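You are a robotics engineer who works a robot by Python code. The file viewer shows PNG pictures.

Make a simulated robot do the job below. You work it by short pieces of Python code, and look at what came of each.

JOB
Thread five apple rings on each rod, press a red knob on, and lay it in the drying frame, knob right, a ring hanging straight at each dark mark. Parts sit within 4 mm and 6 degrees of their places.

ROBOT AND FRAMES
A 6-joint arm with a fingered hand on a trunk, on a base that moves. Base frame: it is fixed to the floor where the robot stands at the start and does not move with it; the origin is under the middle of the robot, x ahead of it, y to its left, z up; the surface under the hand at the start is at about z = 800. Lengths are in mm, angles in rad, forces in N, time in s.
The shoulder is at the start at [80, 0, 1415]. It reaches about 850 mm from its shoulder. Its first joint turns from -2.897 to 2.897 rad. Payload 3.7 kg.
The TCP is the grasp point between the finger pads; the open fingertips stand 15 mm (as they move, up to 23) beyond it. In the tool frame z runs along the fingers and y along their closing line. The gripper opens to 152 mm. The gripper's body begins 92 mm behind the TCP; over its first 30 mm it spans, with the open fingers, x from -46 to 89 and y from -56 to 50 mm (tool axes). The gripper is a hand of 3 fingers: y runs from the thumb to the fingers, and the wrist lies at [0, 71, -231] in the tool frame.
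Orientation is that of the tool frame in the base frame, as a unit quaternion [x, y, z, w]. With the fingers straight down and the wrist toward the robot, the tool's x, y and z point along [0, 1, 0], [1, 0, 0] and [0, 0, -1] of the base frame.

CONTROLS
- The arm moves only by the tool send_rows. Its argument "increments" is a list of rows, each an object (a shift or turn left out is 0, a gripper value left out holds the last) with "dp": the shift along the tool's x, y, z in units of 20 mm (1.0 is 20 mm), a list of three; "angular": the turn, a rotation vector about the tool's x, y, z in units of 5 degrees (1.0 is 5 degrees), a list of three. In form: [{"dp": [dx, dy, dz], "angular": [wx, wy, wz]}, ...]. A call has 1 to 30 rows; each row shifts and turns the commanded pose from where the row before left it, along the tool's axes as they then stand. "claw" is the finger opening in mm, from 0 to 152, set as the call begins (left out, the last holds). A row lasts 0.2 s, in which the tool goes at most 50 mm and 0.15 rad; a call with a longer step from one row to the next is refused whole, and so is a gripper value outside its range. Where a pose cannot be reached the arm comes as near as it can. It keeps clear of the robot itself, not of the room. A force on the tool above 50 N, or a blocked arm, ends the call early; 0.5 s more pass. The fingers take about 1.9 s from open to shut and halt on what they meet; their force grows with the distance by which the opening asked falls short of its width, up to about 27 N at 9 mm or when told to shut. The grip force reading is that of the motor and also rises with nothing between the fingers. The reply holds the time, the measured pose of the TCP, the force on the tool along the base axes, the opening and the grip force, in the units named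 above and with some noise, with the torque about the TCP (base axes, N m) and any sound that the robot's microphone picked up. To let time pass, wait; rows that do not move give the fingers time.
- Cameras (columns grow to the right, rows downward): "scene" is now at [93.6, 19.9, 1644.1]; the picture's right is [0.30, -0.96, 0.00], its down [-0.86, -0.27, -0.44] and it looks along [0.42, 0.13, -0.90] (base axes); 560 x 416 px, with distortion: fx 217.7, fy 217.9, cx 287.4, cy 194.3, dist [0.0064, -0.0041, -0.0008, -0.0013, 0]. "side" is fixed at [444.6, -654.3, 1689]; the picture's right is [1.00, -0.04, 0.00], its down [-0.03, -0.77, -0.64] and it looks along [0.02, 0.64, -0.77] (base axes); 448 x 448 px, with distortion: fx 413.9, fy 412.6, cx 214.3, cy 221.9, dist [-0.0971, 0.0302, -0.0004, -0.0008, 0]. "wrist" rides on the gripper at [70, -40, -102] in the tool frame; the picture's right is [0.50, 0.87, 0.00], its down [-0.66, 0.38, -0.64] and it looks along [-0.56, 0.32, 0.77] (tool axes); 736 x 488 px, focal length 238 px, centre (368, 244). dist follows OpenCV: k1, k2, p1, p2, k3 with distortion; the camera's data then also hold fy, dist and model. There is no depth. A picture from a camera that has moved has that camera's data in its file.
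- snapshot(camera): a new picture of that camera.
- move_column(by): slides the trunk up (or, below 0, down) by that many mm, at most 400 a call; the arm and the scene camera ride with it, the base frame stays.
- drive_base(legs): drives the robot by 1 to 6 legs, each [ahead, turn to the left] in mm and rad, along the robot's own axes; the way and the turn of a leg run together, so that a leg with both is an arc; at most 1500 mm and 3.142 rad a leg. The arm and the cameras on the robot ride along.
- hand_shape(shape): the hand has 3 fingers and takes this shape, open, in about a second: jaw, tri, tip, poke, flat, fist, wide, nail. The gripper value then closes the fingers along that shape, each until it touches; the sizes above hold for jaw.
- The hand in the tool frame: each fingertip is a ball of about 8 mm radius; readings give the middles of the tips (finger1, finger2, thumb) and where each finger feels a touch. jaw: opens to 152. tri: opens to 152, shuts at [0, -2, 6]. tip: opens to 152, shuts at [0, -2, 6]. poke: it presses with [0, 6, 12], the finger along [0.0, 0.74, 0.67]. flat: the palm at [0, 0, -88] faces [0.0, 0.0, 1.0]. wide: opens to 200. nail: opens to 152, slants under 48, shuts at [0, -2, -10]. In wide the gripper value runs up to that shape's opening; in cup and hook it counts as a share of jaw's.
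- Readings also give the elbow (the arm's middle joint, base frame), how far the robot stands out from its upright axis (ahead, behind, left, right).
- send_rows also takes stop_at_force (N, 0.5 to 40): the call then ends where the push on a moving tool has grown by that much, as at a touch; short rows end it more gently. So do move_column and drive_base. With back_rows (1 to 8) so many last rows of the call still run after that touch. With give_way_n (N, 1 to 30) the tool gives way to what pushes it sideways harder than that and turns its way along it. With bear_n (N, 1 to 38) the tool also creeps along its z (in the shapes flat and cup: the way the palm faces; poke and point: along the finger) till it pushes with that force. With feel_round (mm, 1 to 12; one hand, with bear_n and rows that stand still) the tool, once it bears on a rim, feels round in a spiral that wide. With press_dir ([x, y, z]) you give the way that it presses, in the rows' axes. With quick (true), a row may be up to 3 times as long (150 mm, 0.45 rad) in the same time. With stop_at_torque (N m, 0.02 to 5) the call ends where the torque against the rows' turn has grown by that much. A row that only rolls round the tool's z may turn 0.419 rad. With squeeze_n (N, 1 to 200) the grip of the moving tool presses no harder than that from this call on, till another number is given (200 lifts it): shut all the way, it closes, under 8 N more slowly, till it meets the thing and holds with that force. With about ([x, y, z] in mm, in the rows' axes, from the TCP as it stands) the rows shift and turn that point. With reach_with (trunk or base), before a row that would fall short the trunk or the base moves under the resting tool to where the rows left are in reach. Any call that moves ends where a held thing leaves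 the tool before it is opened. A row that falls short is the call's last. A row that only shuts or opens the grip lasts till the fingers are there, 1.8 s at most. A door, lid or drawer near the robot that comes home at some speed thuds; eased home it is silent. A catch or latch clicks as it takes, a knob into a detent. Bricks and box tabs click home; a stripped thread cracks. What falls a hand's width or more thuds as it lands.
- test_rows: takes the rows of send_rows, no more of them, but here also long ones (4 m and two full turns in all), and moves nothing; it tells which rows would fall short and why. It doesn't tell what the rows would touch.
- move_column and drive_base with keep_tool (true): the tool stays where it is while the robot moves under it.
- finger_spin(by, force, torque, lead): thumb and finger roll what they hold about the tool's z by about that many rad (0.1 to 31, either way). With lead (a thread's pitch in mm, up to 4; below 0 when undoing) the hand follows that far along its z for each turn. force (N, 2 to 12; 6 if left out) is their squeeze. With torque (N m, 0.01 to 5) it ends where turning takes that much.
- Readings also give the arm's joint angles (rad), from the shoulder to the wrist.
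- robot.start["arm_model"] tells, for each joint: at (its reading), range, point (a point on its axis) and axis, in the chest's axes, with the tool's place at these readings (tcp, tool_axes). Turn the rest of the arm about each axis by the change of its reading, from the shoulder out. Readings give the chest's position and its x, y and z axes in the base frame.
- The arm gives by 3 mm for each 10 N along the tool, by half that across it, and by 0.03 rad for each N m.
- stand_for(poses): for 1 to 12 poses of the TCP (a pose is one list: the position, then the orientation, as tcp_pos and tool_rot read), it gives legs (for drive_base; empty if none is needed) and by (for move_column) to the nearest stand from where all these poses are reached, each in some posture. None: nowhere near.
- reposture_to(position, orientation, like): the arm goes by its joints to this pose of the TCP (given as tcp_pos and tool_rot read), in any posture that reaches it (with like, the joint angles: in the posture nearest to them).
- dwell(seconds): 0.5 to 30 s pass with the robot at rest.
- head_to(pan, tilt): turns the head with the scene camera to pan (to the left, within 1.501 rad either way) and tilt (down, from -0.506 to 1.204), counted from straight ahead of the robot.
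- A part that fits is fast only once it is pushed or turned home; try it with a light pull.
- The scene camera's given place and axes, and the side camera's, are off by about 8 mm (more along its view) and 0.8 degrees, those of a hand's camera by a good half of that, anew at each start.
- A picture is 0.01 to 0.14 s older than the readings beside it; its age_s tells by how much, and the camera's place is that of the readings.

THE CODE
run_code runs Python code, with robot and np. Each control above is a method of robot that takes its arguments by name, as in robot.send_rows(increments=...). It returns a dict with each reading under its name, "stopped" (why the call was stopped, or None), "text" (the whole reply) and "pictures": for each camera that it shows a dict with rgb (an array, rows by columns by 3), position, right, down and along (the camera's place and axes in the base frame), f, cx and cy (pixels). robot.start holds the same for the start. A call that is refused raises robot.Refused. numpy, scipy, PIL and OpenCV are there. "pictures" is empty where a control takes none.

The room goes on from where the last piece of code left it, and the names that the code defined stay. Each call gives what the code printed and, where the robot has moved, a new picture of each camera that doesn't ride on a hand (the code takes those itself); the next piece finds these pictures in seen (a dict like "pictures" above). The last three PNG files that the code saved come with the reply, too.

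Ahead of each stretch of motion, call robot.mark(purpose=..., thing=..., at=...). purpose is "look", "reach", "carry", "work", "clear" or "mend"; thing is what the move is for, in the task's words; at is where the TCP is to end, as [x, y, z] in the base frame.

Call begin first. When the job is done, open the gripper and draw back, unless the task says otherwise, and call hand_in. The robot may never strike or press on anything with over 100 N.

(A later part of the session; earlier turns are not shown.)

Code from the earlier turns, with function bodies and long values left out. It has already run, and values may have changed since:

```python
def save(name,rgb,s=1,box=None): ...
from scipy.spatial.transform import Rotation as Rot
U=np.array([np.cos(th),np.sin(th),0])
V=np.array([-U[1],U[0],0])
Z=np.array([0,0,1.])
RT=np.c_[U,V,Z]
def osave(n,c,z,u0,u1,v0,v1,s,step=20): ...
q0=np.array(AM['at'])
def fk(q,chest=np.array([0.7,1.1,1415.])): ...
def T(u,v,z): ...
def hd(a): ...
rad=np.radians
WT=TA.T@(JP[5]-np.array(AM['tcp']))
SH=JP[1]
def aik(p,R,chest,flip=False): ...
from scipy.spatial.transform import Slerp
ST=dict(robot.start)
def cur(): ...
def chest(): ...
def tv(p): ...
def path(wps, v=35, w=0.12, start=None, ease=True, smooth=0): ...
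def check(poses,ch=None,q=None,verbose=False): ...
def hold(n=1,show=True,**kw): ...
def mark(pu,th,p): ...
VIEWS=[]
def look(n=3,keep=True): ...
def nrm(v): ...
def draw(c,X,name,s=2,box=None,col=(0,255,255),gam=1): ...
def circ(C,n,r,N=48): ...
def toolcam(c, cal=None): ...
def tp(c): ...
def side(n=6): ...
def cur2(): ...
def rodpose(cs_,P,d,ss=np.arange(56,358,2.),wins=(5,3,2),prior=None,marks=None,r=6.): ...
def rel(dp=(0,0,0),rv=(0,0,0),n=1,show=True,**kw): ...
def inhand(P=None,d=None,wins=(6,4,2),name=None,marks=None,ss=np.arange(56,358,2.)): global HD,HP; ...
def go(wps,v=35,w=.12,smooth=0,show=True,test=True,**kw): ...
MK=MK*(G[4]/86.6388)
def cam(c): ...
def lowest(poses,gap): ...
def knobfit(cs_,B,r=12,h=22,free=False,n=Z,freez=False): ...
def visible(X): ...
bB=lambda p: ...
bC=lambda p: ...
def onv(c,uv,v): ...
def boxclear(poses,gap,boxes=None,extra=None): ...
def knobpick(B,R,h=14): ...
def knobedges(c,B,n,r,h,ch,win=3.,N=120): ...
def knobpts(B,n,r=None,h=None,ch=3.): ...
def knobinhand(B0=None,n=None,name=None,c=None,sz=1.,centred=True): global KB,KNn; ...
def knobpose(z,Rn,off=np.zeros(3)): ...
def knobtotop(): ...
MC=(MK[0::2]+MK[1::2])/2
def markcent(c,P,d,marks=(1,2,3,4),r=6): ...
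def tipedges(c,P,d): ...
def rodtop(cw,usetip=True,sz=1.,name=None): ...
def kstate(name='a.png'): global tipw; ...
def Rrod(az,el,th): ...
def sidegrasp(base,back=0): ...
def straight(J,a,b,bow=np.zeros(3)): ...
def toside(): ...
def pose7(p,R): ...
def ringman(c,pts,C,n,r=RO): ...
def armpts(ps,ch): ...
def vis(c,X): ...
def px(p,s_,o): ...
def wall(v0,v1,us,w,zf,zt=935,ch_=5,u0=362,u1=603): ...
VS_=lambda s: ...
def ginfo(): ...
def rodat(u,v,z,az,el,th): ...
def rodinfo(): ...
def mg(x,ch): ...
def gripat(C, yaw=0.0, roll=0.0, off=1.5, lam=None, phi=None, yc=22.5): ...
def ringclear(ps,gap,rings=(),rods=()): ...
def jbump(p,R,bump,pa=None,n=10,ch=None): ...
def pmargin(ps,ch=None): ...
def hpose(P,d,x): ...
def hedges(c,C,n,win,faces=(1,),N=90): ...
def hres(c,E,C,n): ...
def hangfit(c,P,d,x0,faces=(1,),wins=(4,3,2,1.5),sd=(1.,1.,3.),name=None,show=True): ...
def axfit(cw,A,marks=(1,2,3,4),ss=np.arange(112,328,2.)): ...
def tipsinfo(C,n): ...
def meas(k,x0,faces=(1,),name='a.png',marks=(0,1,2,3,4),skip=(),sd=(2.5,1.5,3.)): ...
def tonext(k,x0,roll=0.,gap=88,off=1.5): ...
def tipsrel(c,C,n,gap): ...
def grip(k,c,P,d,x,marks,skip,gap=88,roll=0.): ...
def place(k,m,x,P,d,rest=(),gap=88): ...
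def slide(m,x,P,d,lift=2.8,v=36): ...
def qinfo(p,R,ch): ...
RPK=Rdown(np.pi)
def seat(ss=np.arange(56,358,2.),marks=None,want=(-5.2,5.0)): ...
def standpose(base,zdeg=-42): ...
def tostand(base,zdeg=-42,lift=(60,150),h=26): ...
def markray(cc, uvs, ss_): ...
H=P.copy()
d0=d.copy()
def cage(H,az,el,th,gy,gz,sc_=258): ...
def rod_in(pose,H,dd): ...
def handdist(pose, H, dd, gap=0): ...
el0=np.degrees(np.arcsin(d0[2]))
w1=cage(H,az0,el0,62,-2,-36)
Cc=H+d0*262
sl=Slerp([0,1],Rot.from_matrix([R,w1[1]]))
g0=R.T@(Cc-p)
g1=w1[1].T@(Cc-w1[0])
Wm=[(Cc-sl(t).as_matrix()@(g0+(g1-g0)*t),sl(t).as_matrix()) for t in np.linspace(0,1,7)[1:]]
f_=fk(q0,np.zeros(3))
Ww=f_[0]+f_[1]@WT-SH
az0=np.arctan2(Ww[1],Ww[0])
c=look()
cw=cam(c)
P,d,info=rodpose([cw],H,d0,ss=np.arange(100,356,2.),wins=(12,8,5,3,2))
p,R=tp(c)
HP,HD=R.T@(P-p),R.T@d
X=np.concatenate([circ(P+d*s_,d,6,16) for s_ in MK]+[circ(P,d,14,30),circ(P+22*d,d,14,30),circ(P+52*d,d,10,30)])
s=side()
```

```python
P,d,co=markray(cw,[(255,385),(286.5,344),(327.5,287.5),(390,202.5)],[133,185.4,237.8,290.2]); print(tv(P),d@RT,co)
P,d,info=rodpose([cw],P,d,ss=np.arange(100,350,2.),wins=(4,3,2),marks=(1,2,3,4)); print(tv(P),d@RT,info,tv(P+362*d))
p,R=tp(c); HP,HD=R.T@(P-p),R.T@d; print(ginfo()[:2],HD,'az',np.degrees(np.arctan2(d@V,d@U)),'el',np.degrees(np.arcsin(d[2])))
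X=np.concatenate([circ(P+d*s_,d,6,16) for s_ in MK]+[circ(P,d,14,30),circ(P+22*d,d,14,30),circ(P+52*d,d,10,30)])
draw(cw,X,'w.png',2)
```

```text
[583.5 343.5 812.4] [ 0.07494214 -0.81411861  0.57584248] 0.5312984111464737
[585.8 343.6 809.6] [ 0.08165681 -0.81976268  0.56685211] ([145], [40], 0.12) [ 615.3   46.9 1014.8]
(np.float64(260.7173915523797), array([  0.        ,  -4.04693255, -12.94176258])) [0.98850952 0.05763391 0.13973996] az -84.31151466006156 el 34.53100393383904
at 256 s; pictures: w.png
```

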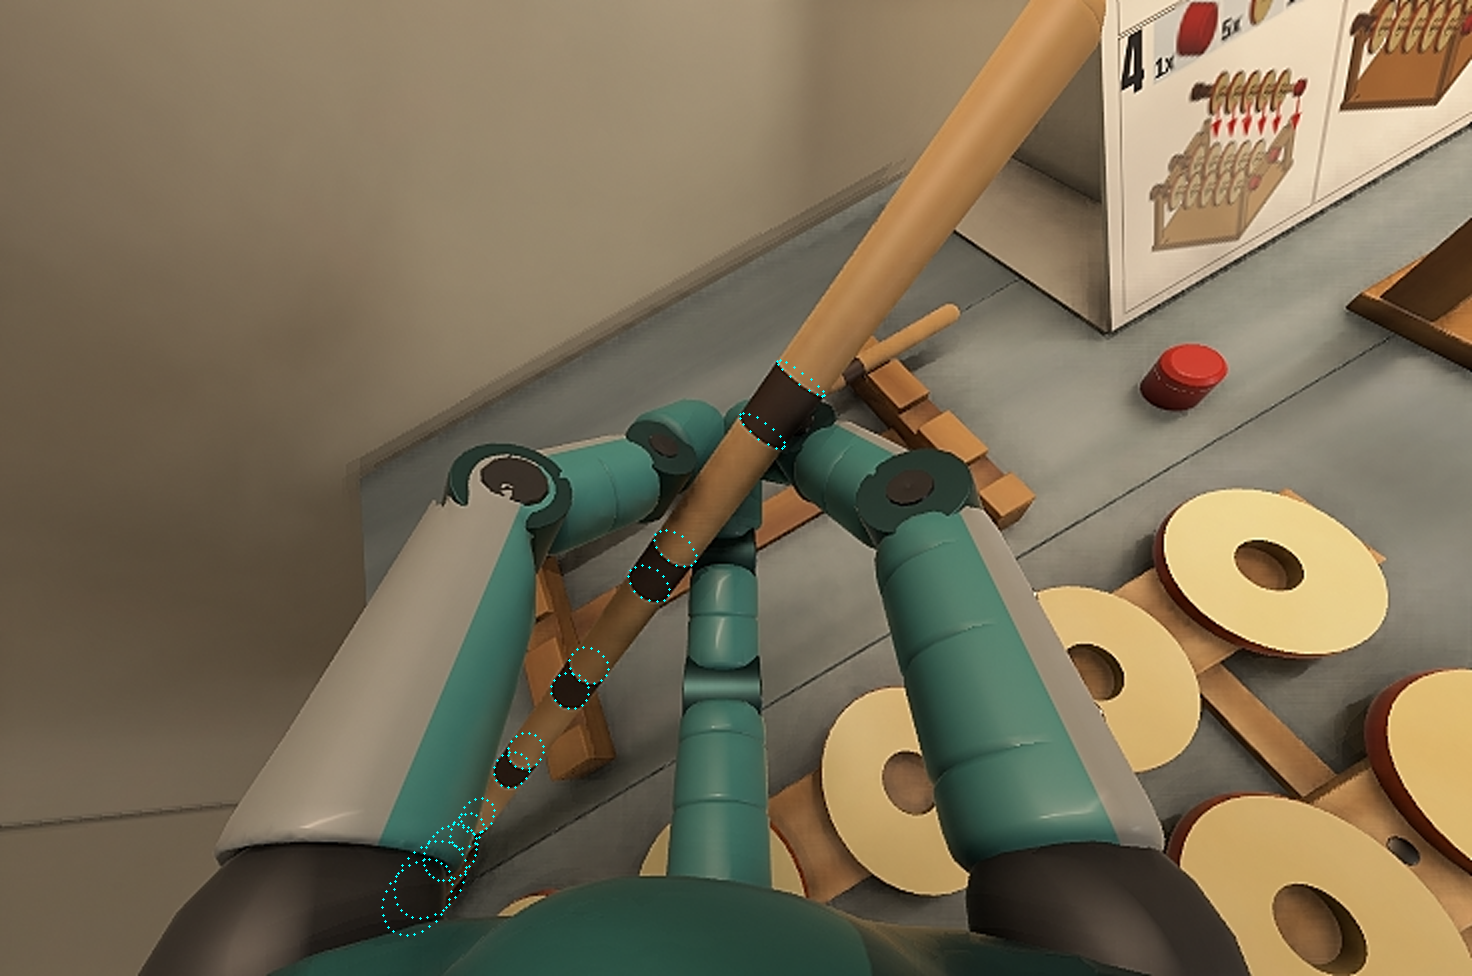

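```python
H=P.copy()
def cage2(H,az,el,haz,th,sc_=261):
    dd=np.cos(rad(el))*hd(rad(az))+np.sin(rad(el))*Z; R=Rrod(haz,el,th); return H+dd*sc_-R@np.array([0,-4,-13.]),R
H2=H+np.array([0,0,3.5])-4*U
W=[cage2(H-2*U+2*Z,-78,26,-90,46),cage2(H2,-70,16.5,-86,32)]
ps=path(W,v=18,w=.08,smooth=1); check(ps); print(lowest(ps,0))
mark('mend','second rod',W[-1][0]); r=go(W,v=18,w=.08,smooth=1)
c=look(); cw=cam(c); p,R=tp(c); Cg=p+R@np.array([0,-4,-13.]); d=nrm(Cg-H2)
P,d,info=rodpose([cw],H2,d,ss=np.arange(100,350,2.),wins=(8,5,3,2),marks=(1,2,3,4)); print(tv(P),d@RT,info,tv(P+362*d))
HP,HD=R.T@(P-p),R.T@d; print(ginfo()[:2],HD,'az',np.degrees(np.arctan2(d@V,d@U)),'el',np.degrees(np.arcsin(d[2])),'at rest',tv(P+d*((247.5-P@V)/(d@V))))
X=np.concatenate([circ(P+d*s_,d,6,16) for s_ in MK]+[circ(P,d,14,30),circ(P+22*d,d,14,30),circ(P+52*d,d,10,30)])
draw(cw,X,'w.png',2); s=side(); draw(s,X,'s.png',7,(140,70,310,220))
```

```text
rows 10 margin 0.76 jump 0.12 end [-0.82  0.22  1.31 -1.1  -0.6  -2.25]
[910, 906, 903, 900, 897, 891, 881, 871, 860, 855]
t 258.3 stop: None tcp [669.8 104.5 875.8] F [0.1, -0.3, 0.0] gap 0.2 gf 4.4 q [-0.82  0.21  1.32 -1.09 -0.6  -2.26] cz 1398.9
   > touch: [-, [-21.9, 3.7, -14.2], -]
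[608.5 340.7 795. ] [ 0.20957608 -0.90183473  0.3778518 ] ([70], [19], 1.09) [684.4  14.3 931.8]
(np.float64(256.5083914754871), array([  0.        ,  -3.20449186, -18.76894166])) [ 0.98439517 -0.1758118  -0.00750749] az -76.91732434914319 el 22.200681460773886 at rest [630.2 247.5 834. ]
at 258 s; pictures: scene, side, w.png, s.png
```

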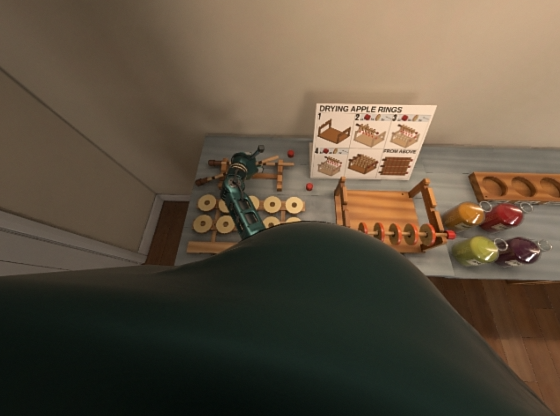

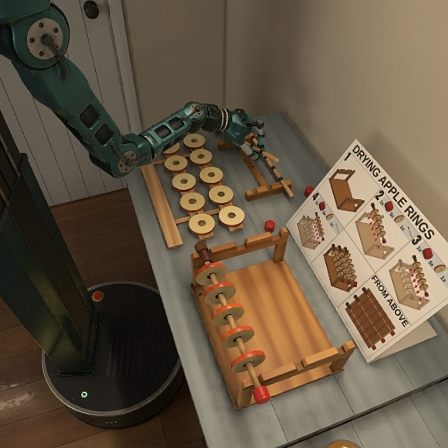

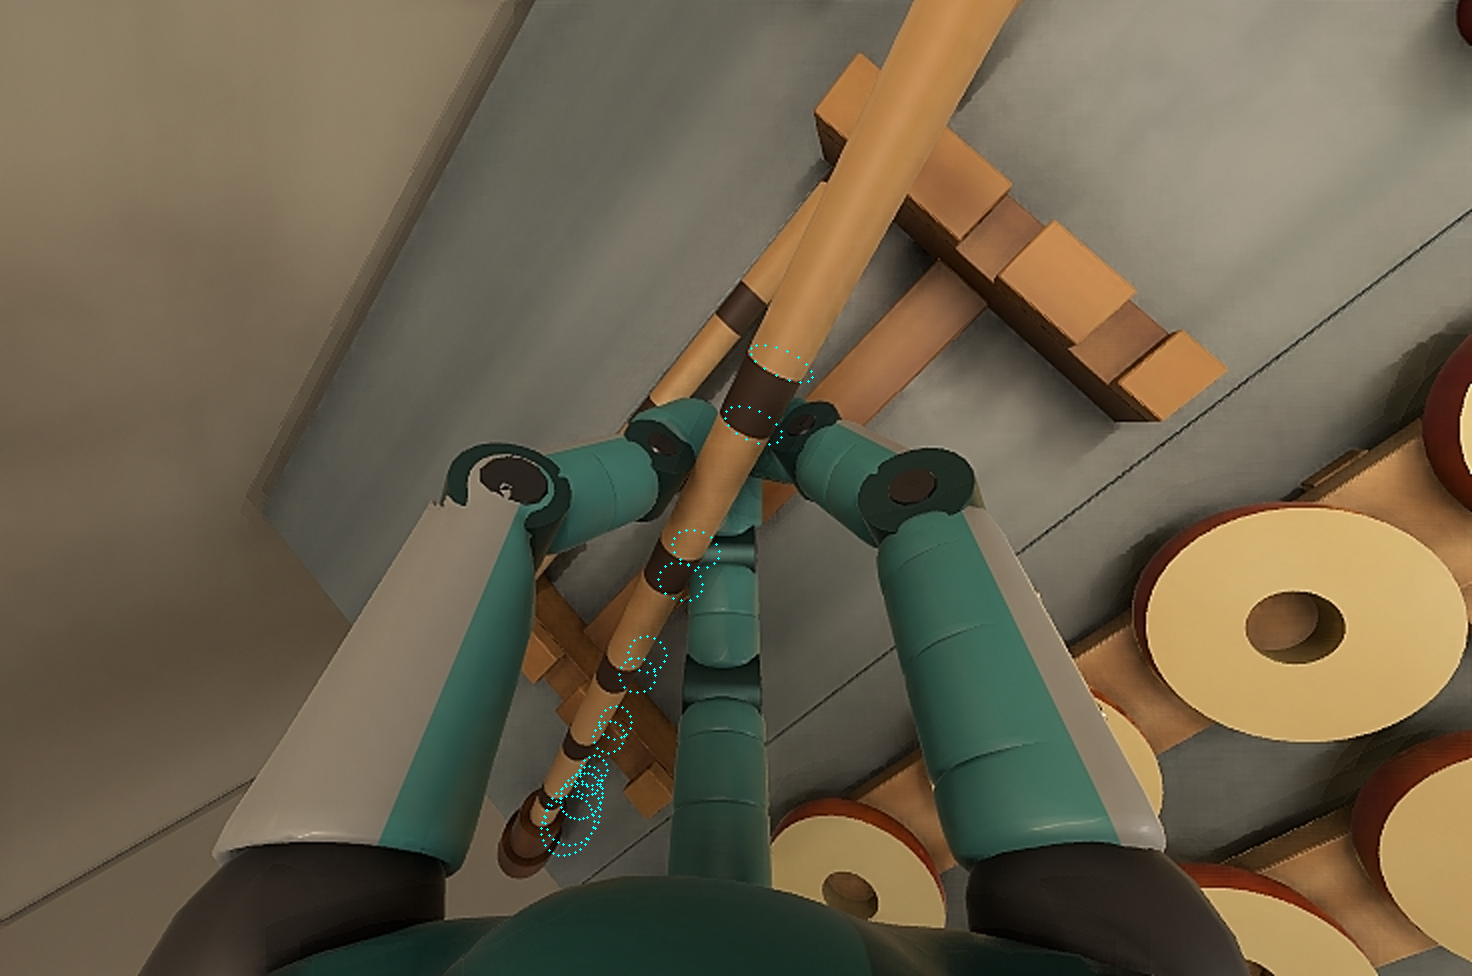

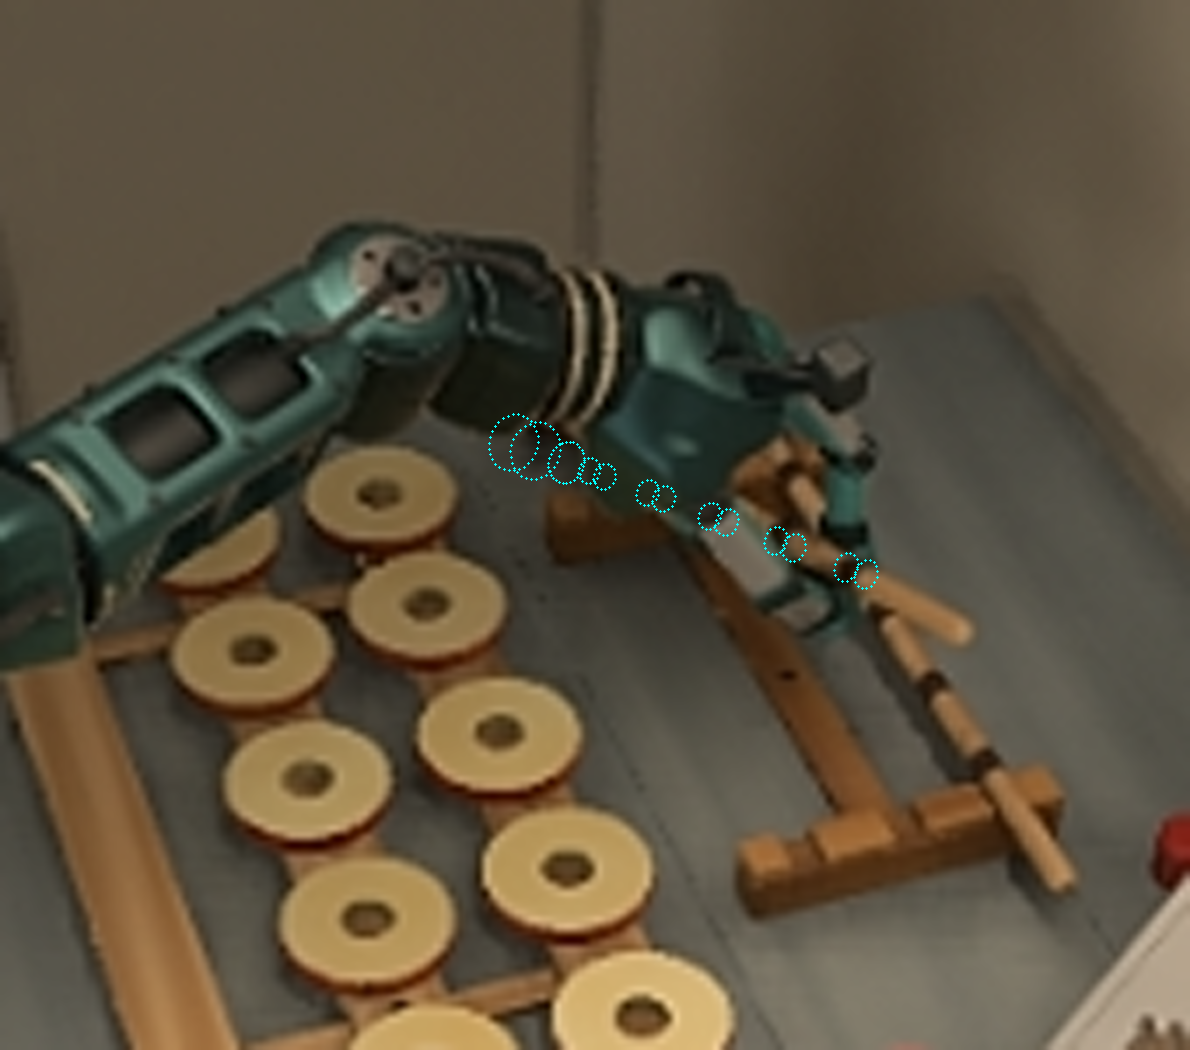

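```python
def refit(cw,uvs,ss_,name='w.png'):
    global HP,HD
    P,d,co=markray(cw,uvs,ss_); P,d,info=rodpose([cw],P,d,ss=np.arange(60,350,2.),wins=(4,3,2)); print(tv(P),(d@RT).round(3),info,'tip',tv(P+362*d))
    p,R=tp(c); HP,HD=R.T@(P-p),R.T@d; print(ginfo()[0].round(1),ginfo()[1].round(1),HD.round(3),'az %.1f el %.1f'%(np.degrees(np.arctan2(d@V,d@U)),np.degrees(np.arcsin(d[2]))),'at rests',tv(P+d*((247.5-P@V)/(d@V))),tv(P+d*((20-P@V)/(d@V))))
    draw(cw,np.concatenate([circ(P+d*s_,d,6,16) for s_ in MK]+[circ(P,d,14,30),circ(P+22*d,d,14,30)]),name,2); return P,d
P,d=refit(cw,[(274,398.5),(288,373.5),(306,338),(335,284),(381,200)],MC)
osave('o.png',cw,829,580,740,-20,280,4,10)
```

```text
[617.4 352.4 811.6] [ 0.188 -0.936  0.297] ([180], [45], 0.12) tip [685.5  13.4 919. ]
260.2 [  0.   -4.9 -13.9] [ 0.993 -0.109  0.054] az -78.6 el 17.3 at rests [638.5 247.5 844.9] [684.2  20.  916.9]
at 258 s; pictures: w.png, o.png
```

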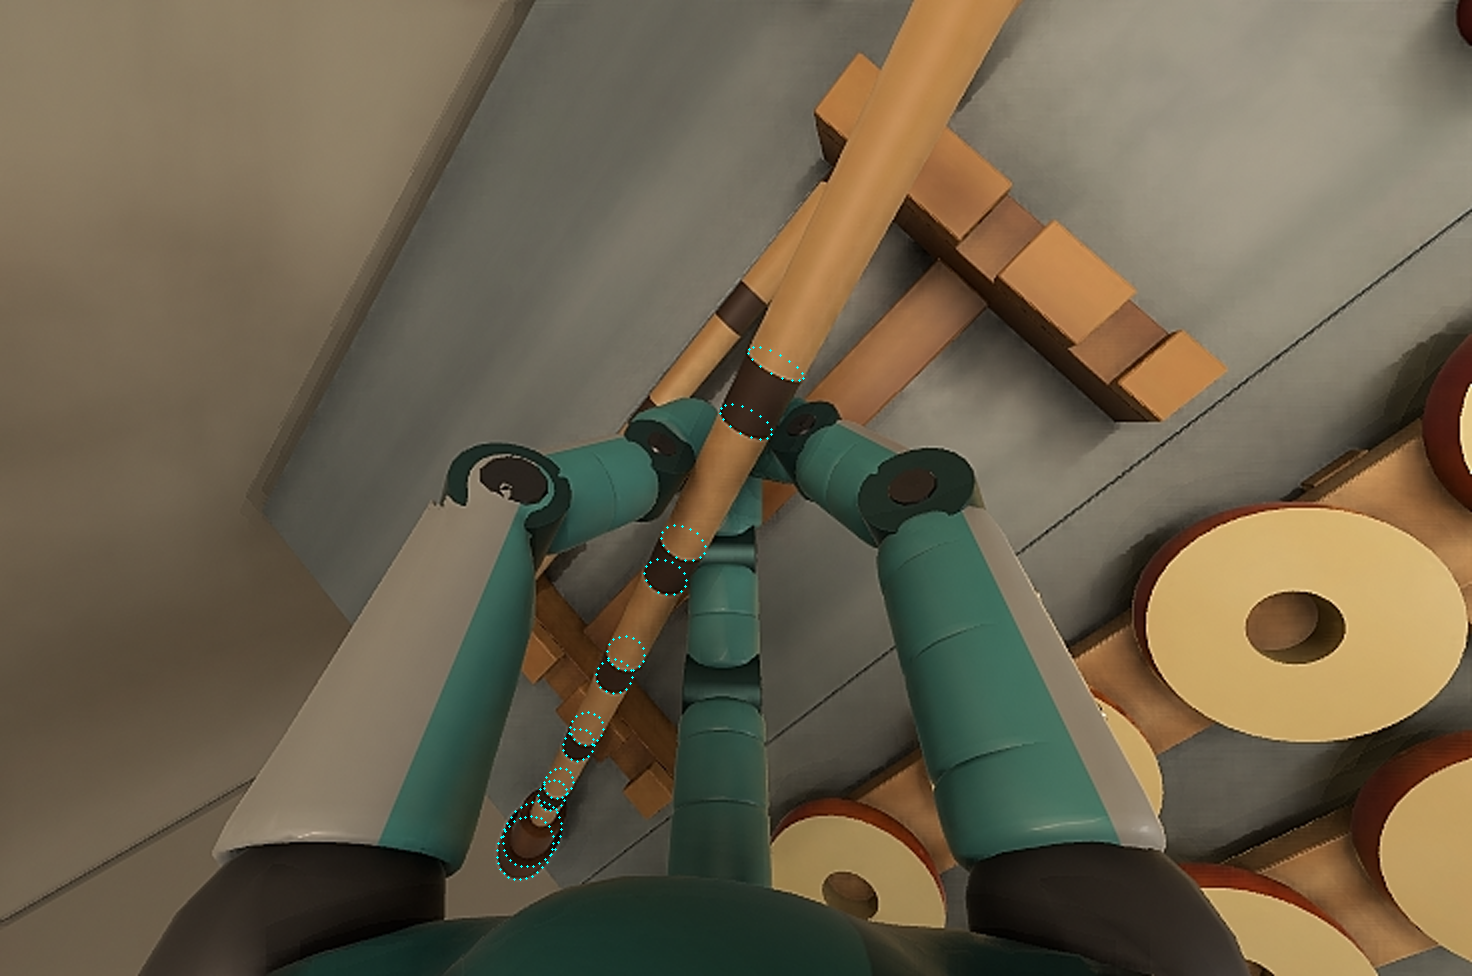

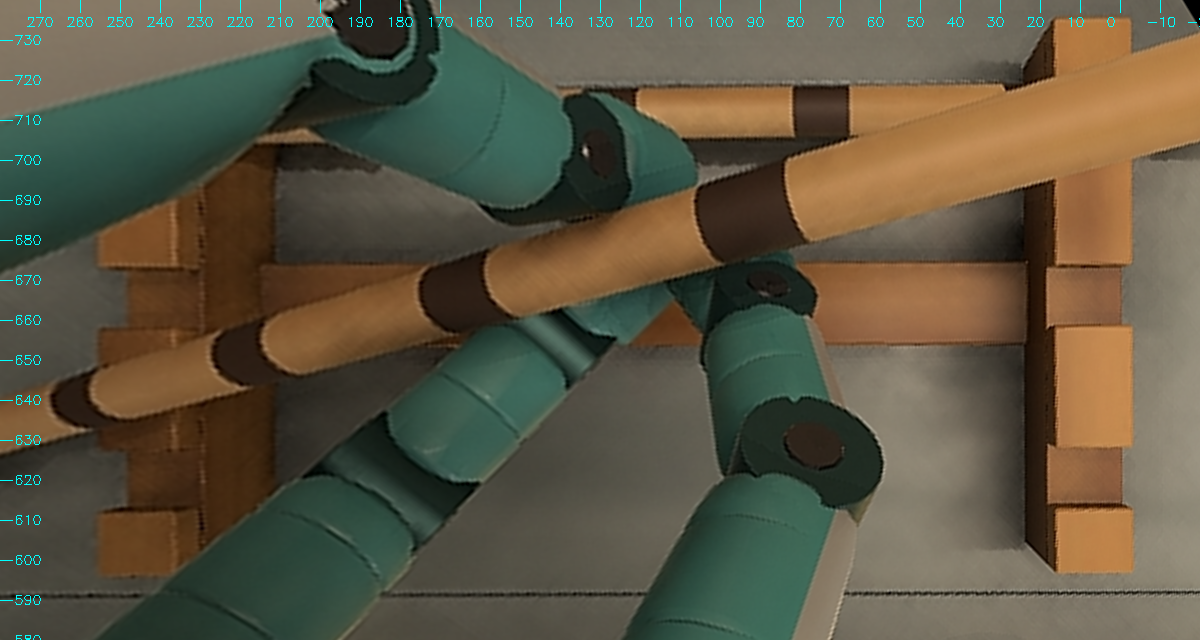

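```python
def cage3(u,v,z,el,th):
    R=Rrod(-90,el,th); return T(u,v,z)-R@np.array([0,-4.5,-13.5]),R
W=[cage3(632,105,880,15,24),cage3(621,100,866,12,17),cage3(620.5,94,837,4,8)]
ps=path(W,v=13,w=.07,smooth=.8); check(ps); print(lowest(ps,0))
mark('mend','second rod',W[-1][0]); r=go(W,v=13,w=.07,smooth=.8)
c=look(); cw=cam(c); p,R=tp(c)
P,d,info=rodpose([cw],T(620,353,823),nrm(T(620.5,94,837)-T(620,353,823)),ss=np.arange(60,350,2.),wins=(10,7,5,3,2)); print(tv(P),(d@RT).round(3),info,'tip',tv(P+362*d))
HP,HD=R.T@(P-p),R.T@d; print(ginfo()[:2],HD)
draw(cw,np.concatenate([circ(P+d*s_,d,6,16) for s_ in MK]+[circ(P,d,14,30),circ(P+22*d,d,14,30)]),'w.png',2); s=side(); save('s.png',s['rgb'],7,(140,70,310,220))
```

```text
rows 9 margin 0.45 jump 0.09 end [-0.72  0.25  1.31 -0.49 -0.85 -2.56]
[855, 852, 848, 843, 836, 828, 819, 810, 806]
t 260.3 stop: None tcp [618.6  93.3 823. ] F [-0.5, -0.2, 1.1] gap 0.2 gf 4.2 q [-0.72  0.26  1.31 -0.5  -0.86 -2.55] cz 1398.9
[623.5 356.6 821.8] [-0.012 -0.999  0.053] ([179], [45], 0.1) tip [619.2  -4.9 841. ]
(np.float64(264.4434097332779), array([  0.        ,  -2.532626  , -11.89524614])) [0.99971052 0.00894454 0.02233538]
at 260 s; pictures: scene, side, w.png, s.png
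```

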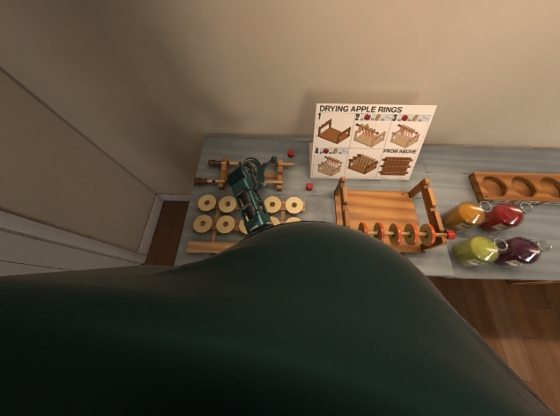

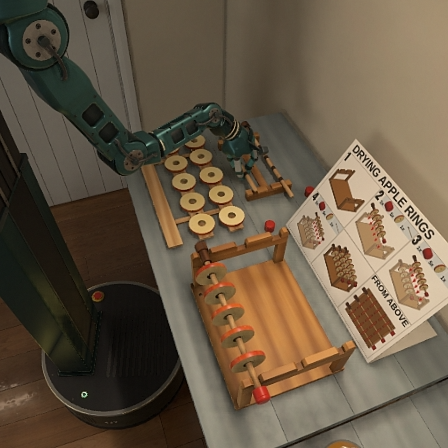

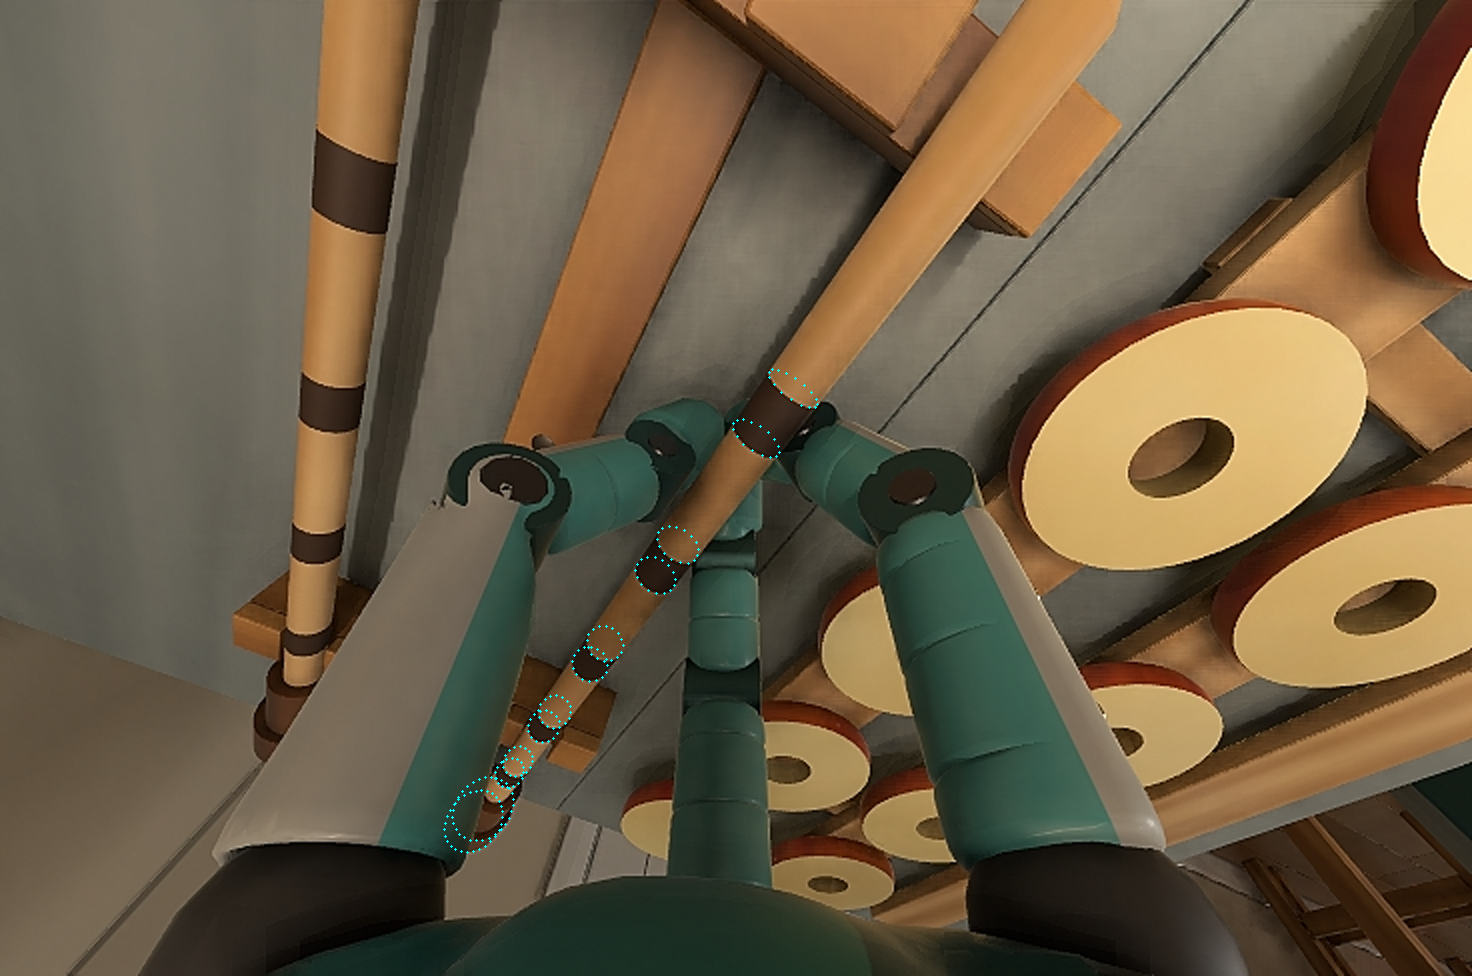

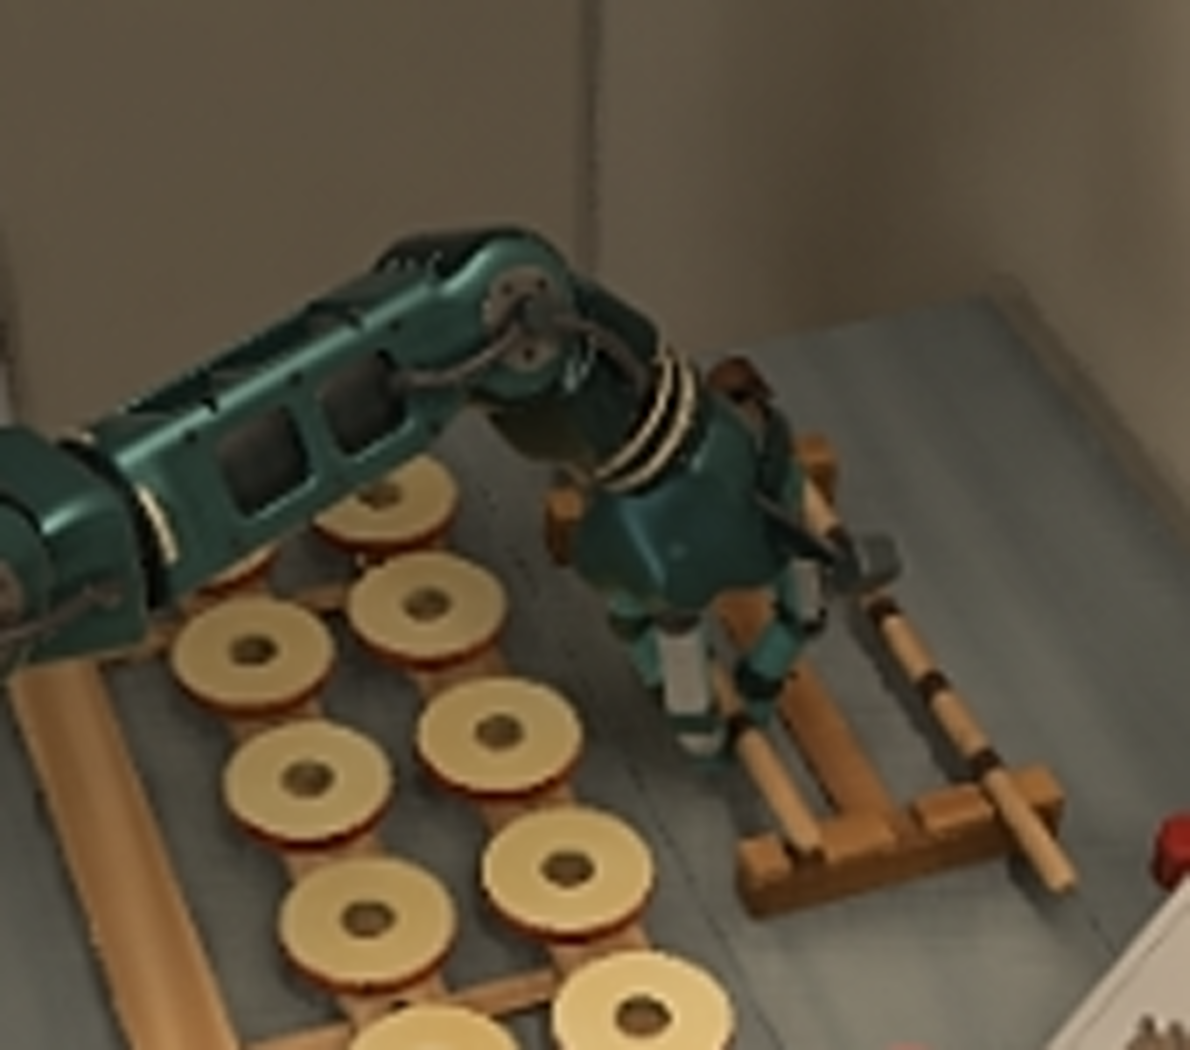

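```python
r=hold(2,claw=36,squeeze_n=200)
c=look(); cw=cam(c); P,d,info=rodpose([cw],T(622,356.5,827.3),-V,ss=np.arange(60,350,2.),wins=(7,5,3,2)); print(tv(P),(d@RT).round(3),info,'tip',tv(P+362*d))
assert abs(d[2])<.02 and abs(P[2]-827.3)<3
p,R=cur2(); pk=P+d*154-RPK@np.array([0,-5.2,6.2])
W=[(p+18*Z+3*V,R),(pk+10*Z-25*V,RPK),(pk+3*Z,RPK)]
mark('mend','second rod',pk); r=go(W,v=26,smooth=.6)
p,R=cur2(); c=inhand(R.T@(P-p),R.T@d,name='w.png')
```

```text
t 261.7 stop: None tcp [618.4  93.5 823.4] F [-0.8, -0.3, -0.2] gap 34.5 gf 0.0 q [-0.72  0.26  1.31 -0.5  -0.86 -2.55] cz 1398.9
   > mean force: [0.11, -0.24, -0.32]
[622.3 356.7 827.5] [ 0.002 -1.     0.   ] ([208], [50], 0.12) tip [623.1  -5.3 827.7]
t 263.5 stop: None tcp [618.1 204.5 837.8] F [0.3, -0.9, -0.2] gap 34.5 gf 0.0 q [-0.88  0.5   1.02 -0.45 -0.96 -2.4 ] cz 1398.9
rod in hand: s 152.2 [ 0.  -4.9 10.2] [ 1.     -0.0021 -0.0019] ([134], [39], 0.12)
at 263 s; pictures: scene, side, w.png
```

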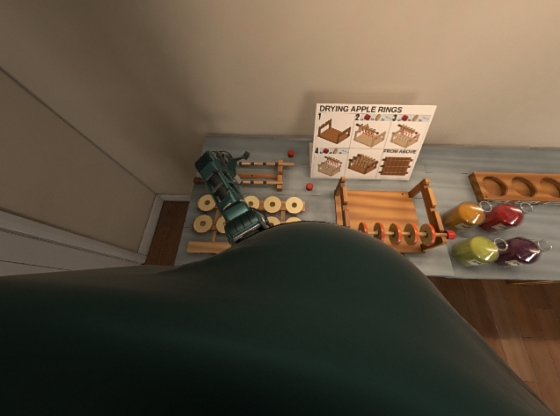

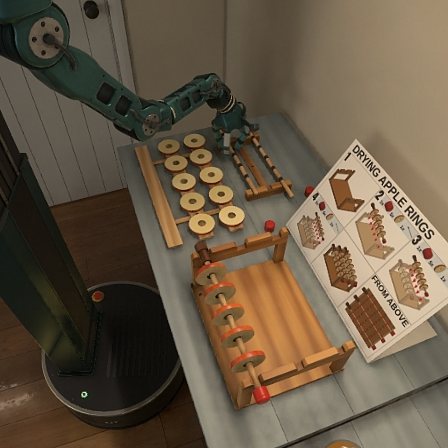

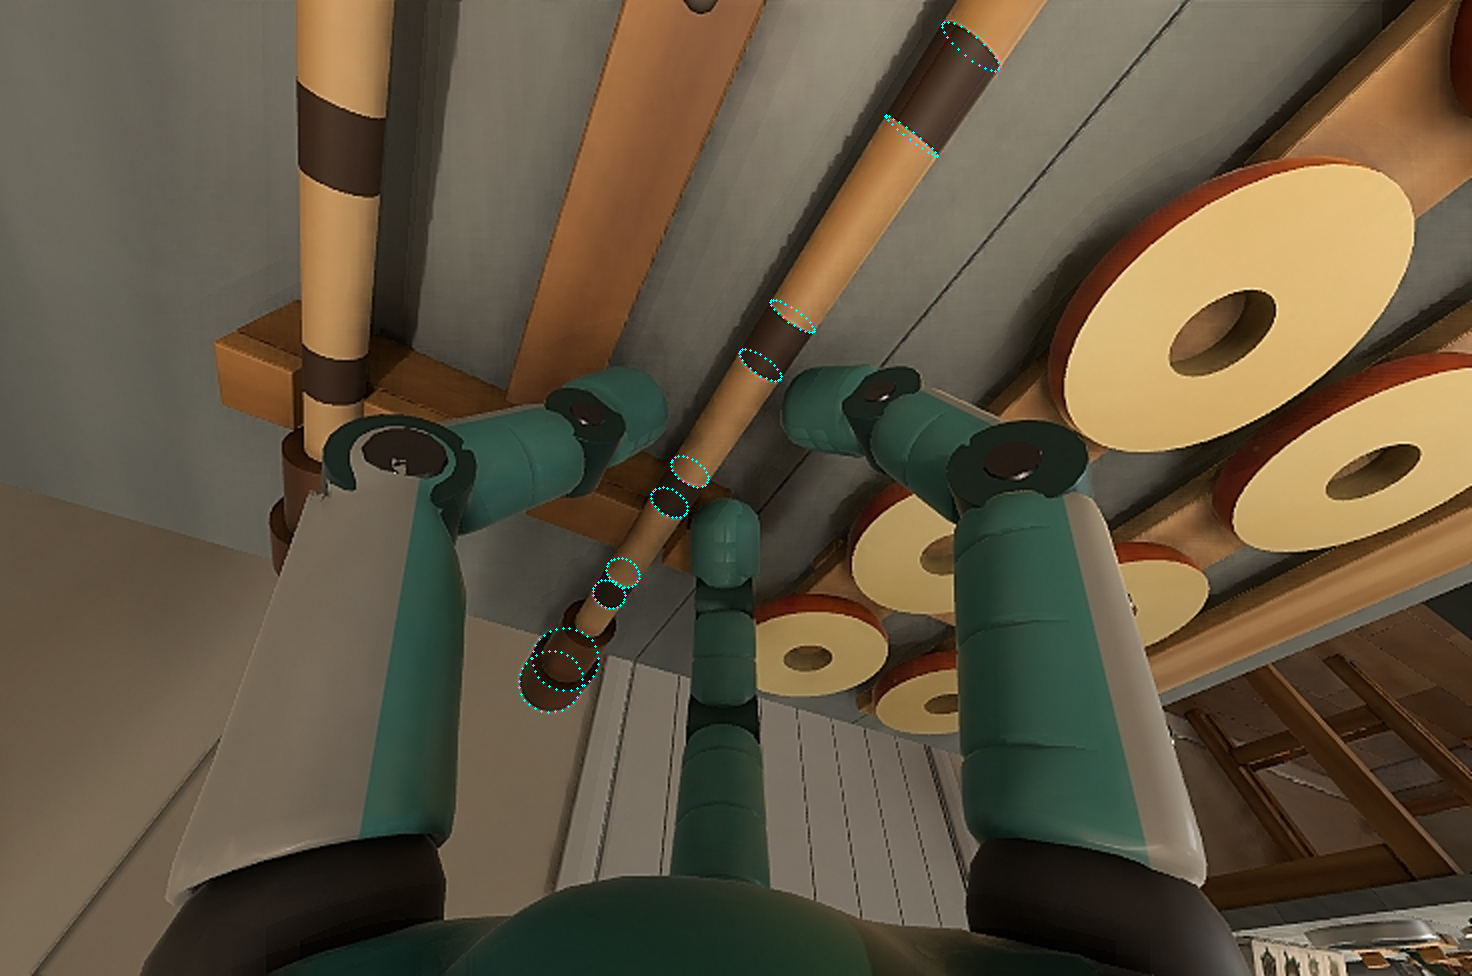

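```python
def closerod(sq=10,ss=np.arange(56,358,2.),marks=None):
    r=hold(2,claw=0,squeeze_n=sq)
    for i in range(3):
        f=np.array(ST['fingertips'])
        if ST['grasp_force']>sq-1.2 and abs(f[0,0]+f[1,0])<3 and f[0,0]<11.5: break
        r=hold(1)
    print(ST['fingertips']); return inhand(ss=ss,marks=marks)
r=rel((0,0,4.0)); c=inhand(HP-np.array([0,0,4.]),HD)
seat(want=(-5.2,6.2))
c=closerod(10)
```

```text
t 264.1 stop: None tcp [616.3 203.3 833.9] F [-0.2, -1.2, 1.8] gap 34.5 gf 0.0 q [-0.88  0.5   1.01 -0.45 -0.95 -2.39] cz 1398.9
   > touch: [-, [-32.6, 15.7, 5.4], -]
rod in hand: s 153.1 [ 0.  -5.9  6.7] [ 1.     -0.0026 -0.0046] ([136], [39], 0.11)
t 265.6 stop: None tcp [616.1 204.1 833. ] F [-0.6, -0.9, -0.9] gap 12.7 gf 5.7 q [-0.88  0.5   1.01 -0.46 -0.95 -2.39] cz 1398.9
   > mean force: [-0.18, -0.35, 0.53]
   > touch: [[9.8, -1.5, 6.6], -, [0.0, -12.8, 6.1]]
t 266.3 stop: None tcp [616.6 204.4 833.2] F [-0.2, -0.8, -0.1] gap 13.7 gf 10.0 q [-0.88  0.5   1.01 -0.45 -0.95 -2.39] cz 1398.9
   > mean force: [-0.44, -0.62, 0.03]
   > touch: [[3.3, -1.1, 3.0], [-7.1, -0.3, 2.5], [-0.1, -13.3, 4.0]]
t 267.0 stop: None tcp [616.7 204.4 833. ] F [-0.1, -0.5, -0.4] gap 13.7 gf 9.7 q [-0.88  0.5   1.01 -0.45 -0.95 -2.39] cz 1398.9
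   > mean force: [-0.76, -0.04, 0.54]
   > touch: [[3.1, -0.7, 3.2], [-6.9, -0.1, 2.9], [-0.4, -12.9, 3.4]]
t 267.7 stop: None tcp [616.7 204.4 833.1] F [-0.7, 0.4, 0.0] gap 13.1 gf 9.9 q [-0.88  0.5   1.01 -0.45 -0.95 -2.39] cz 1398.9
   > mean force: [-0.53, -0.31, -0.26]
   > touch: [[3.0, -0.8, 2.8], [-6.7, -0.3, 3.0], [0.2, -13.3, 4.3]]
[[5.1, 2.5, 4.6], [-8.5, 4.7, 2.9], [-0.5, -17.7, 5.3]]
rod in hand: s 155.0 [ 0.  -7.9  0.7] [ 0.994  -0.0568 -0.0939] ([98], [36], 0.13)
at 268 s; pictures: scene, side
```

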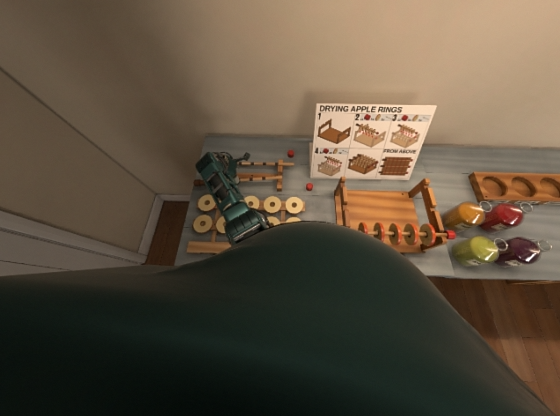

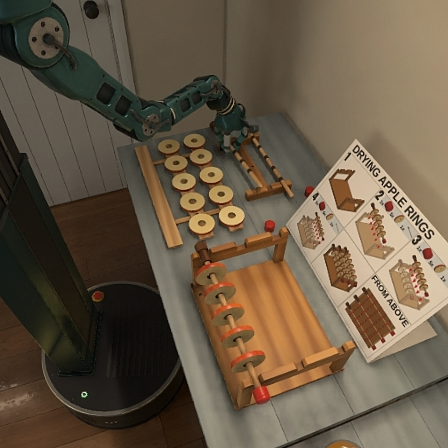

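```python
c=inhand(name='w.png')
for i in range(4,20):
    cc=VIEWS[i]; ct=toolcam(cc)
    try:
        best=None
        for z_ in (-4,2,6,10):
            P_,d_,info=rodpose([ct],np.array([-140,-5.,z_]),np.array([1.,0,0]),wins=(6,4,2))
            if best is None or info[0][0]+3*info[1][0]>best[2][0][0]+3*best[2][1][0]: best=(P_,d_,info)
        P_,d_,info=best; s0=-P_[0]/d_[0]; print(i,tv(cc['p']),cc['tips'].tolist() if 'tips' in cc else None,round(s0,1),(P_+s0*d_).round(1),d_.round(3),info)
    except Exception as e: print(i,e)
```

```text
rod in hand: s 155.0 [ 0.  -7.9  0.7] [ 0.994  -0.0568 -0.0938] ([98], [36], 0.13)
4 [619.  172.3 833.4] [[24.2, 13.8, 5.2], [-24.0, 13.9, 6.4], [-0.1, -27.5, 5.8]] 140.3 [ 0.  -3.   7.7] [ 1.    -0.003  0.001] ([126], [35], 0.09)
5 [618.5 170.5 835.9] [[14.3, 9.2, 6.0], [-14.1, 8.6, 6.8], [-0.5, -18.1, 7.0]] 140.1 [ 0.  -4.9  7.3] [ 1.    -0.001  0.   ] ([115], [35], 0.1)
6 [607.3 169.2 924.1] [[7.6, 4.7, 7.3], [-4.9, 3.8, 6.9], [0.8, -8.4, 6.3]] 140.0 [ 0. -5. -4.] [1. 0. 0.] ([0], [0], 0.0)
7 [621.4 171.7 827.3] [[22.0, 11.4, 6.2], [-20.7, 12.1, 5.9], [0.3, -25.1, 5.6]] 139.7 [ 0.  -5.  -2.5] [1.    0.001 0.   ] ([121], [34], 0.09)
8 [621.3 171.7 827.2] [[8.5, 4.4, 6.9], [-7.1, 3.9, 6.6], [0.2, -14.4, 6.9]] 139.5 [ 0.  -5.1 -4.3] [ 1.     0.001 -0.022] ([105], [34], 0.1)
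9 [621.3 171.9 827. ] [[4.9, 2.6, 4.6], [-4.8, 3.0, 5.1], [0.5, -6.6, 3.5]] 140.3 [  0.   -2.4 -11.7] [ 0.994  0.04  -0.104] ([91], [33], 0.1)
10 [621.3 171.8 827.2] [[20.9, 12.1, 6.6], [-21.6, 11.7, 6.2], [-0.4, -23.8, 6.3]] 142.2 [ 0.  -3.3 -2.3] [ 1.     0.007 -0.   ] ([118], [35], 0.11)
11 [618.1 170.5 836.9] [[20.9, 12.1, 6.6], [-22.2, 12.3, 5.8], [-0.4, -23.8, 6.3]] 142.3 [ 0.  -5.   6.1] [ 1.    -0.003 -0.   ] ([130], [35], 0.09)
12 [618.2 170.6 837. ] [[8.3, 5.2, 3.0], [-10.0, 4.6, 3.6], [-0.5, -17.9, 6.5]] 141.5 [ 0.  -6.9  5.6] [ 1.    -0.014  0.   ] ([110], [34], 0.1)
13 [608.9 172.5 907.8] [[8.3, 5.2, 3.0], [-7.6, 4.7, 4.4], [-0.5, -17.9, 6.5]] 141.6 [ 0.  -7.3  5.5] [ 1.     0.    -0.031] ([112], [34], 0.11)
14 [ 602.8  150.7 1001.3] [[8.3, 5.2, 3.0], [-8.5, 4.0, 4.8], [-0.5, -17.9, 6.5]] 141.6 [ 0.  -7.3  5.5] [ 0.999  0.001 -0.032] ([109], [34], 0.14)
15 [603.6  96.1 961.5] [[8.1, 3.7, 2.9], [-8.5, 4.0, 4.8], [-0.5, -17.9, 6.5]] 141.6 [ 0.  -7.4  5.5] [ 1.     0.004 -0.026] ([88], [25], 0.14)
16 [603.6  96.1 961.5] [[8.1, 3.7, 2.9], [-8.5, 4.0, 4.8], [-0.5, -17.9, 6.5]] 141.6 [ 0.  -7.4  5.5] [ 1.     0.004 -0.026] ([88], [25], 0.15)
17 [600.3  97.6 943. ] [[8.1, 3.7, 2.9], [-8.5, 4.0, 4.8], [-0.5, -17.9, 6.5]] 141.6 [ 0.  -7.4  5.5] [ 1.     0.004 -0.025] ([86], [25], 0.16)
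18 [602.   98.4 942.1] [[8.1, 3.7, 2.9], [-6.9, 3.9, 4.5], [-0.3, -19.0, 7.4]] 141.3 [ 0.  -7.5  5.5] [ 1.    -0.    -0.019] ([82], [25], 0.15)
19 [601.8  98.1 942.2] [[8.7, 4.6, 3.3], [-7.9, 4.8, 5.1], [-0.3, -19.0, 7.4]] 141.3 [ 0.  -7.5  6.2] [ 1.     0.003 -0.016] ([79], [27], 0.13)
at 268 s; pictures: w.png
```

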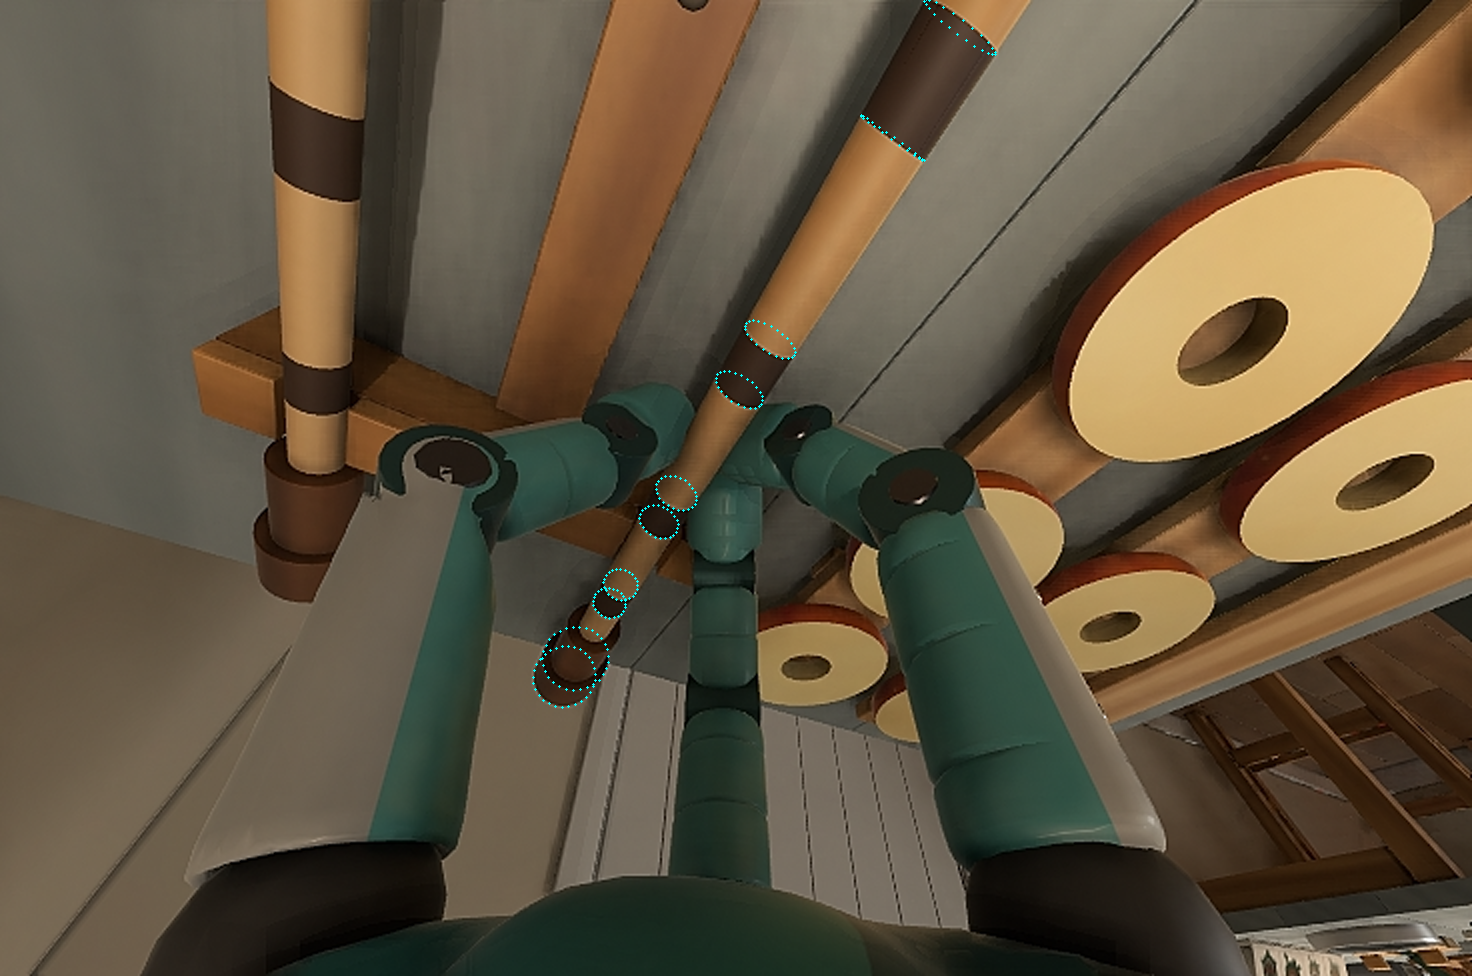

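```python
r=hold(1,claw=29,squeeze_n=200)
r=rel((6,0,0))
c=inhand(np.array([-161,-7,6.]),np.array([1,-.03,-.02]),wins=(9,6,4,2),name='w.png'); rodinfo(); print(ST['fingertips'])
```

```text
t 268.8 stop: None tcp [616.5 203.7 832.3] F [0.1, 0.1, 0.1] gap 31.8 gf 0.0 q [-0.88  0.5   1.01 -0.46 -0.95 -2.39] cz 1398.9
   > mean force: [-0.13, 0.05, -0.16]
t 269.5 stop: None tcp [617.3 197.6 832.7] F [0.0, -1.4, 0.1] gap 30.3 gf 0.1 q [-0.87  0.48  1.03 -0.44 -0.96 -2.4 ] cz 1398.9
rod in hand: s 160.8 [ 0.  -9.4  3.7] [ 0.9967 -0.0735 -0.0333] ([130], [40], 0.14)
grasp [626.2 196.8 829.1] head [614.6 357.1 824. ] knob [640.5  -1.8 835.5] az -85.9 el 1.8
[[19.3, 11.0, 5.9], [-18.5, 10.9, 5.7], [-0.2, -22.9, 5.8]]
at 269 s; pictures: scene, side, w.png
```

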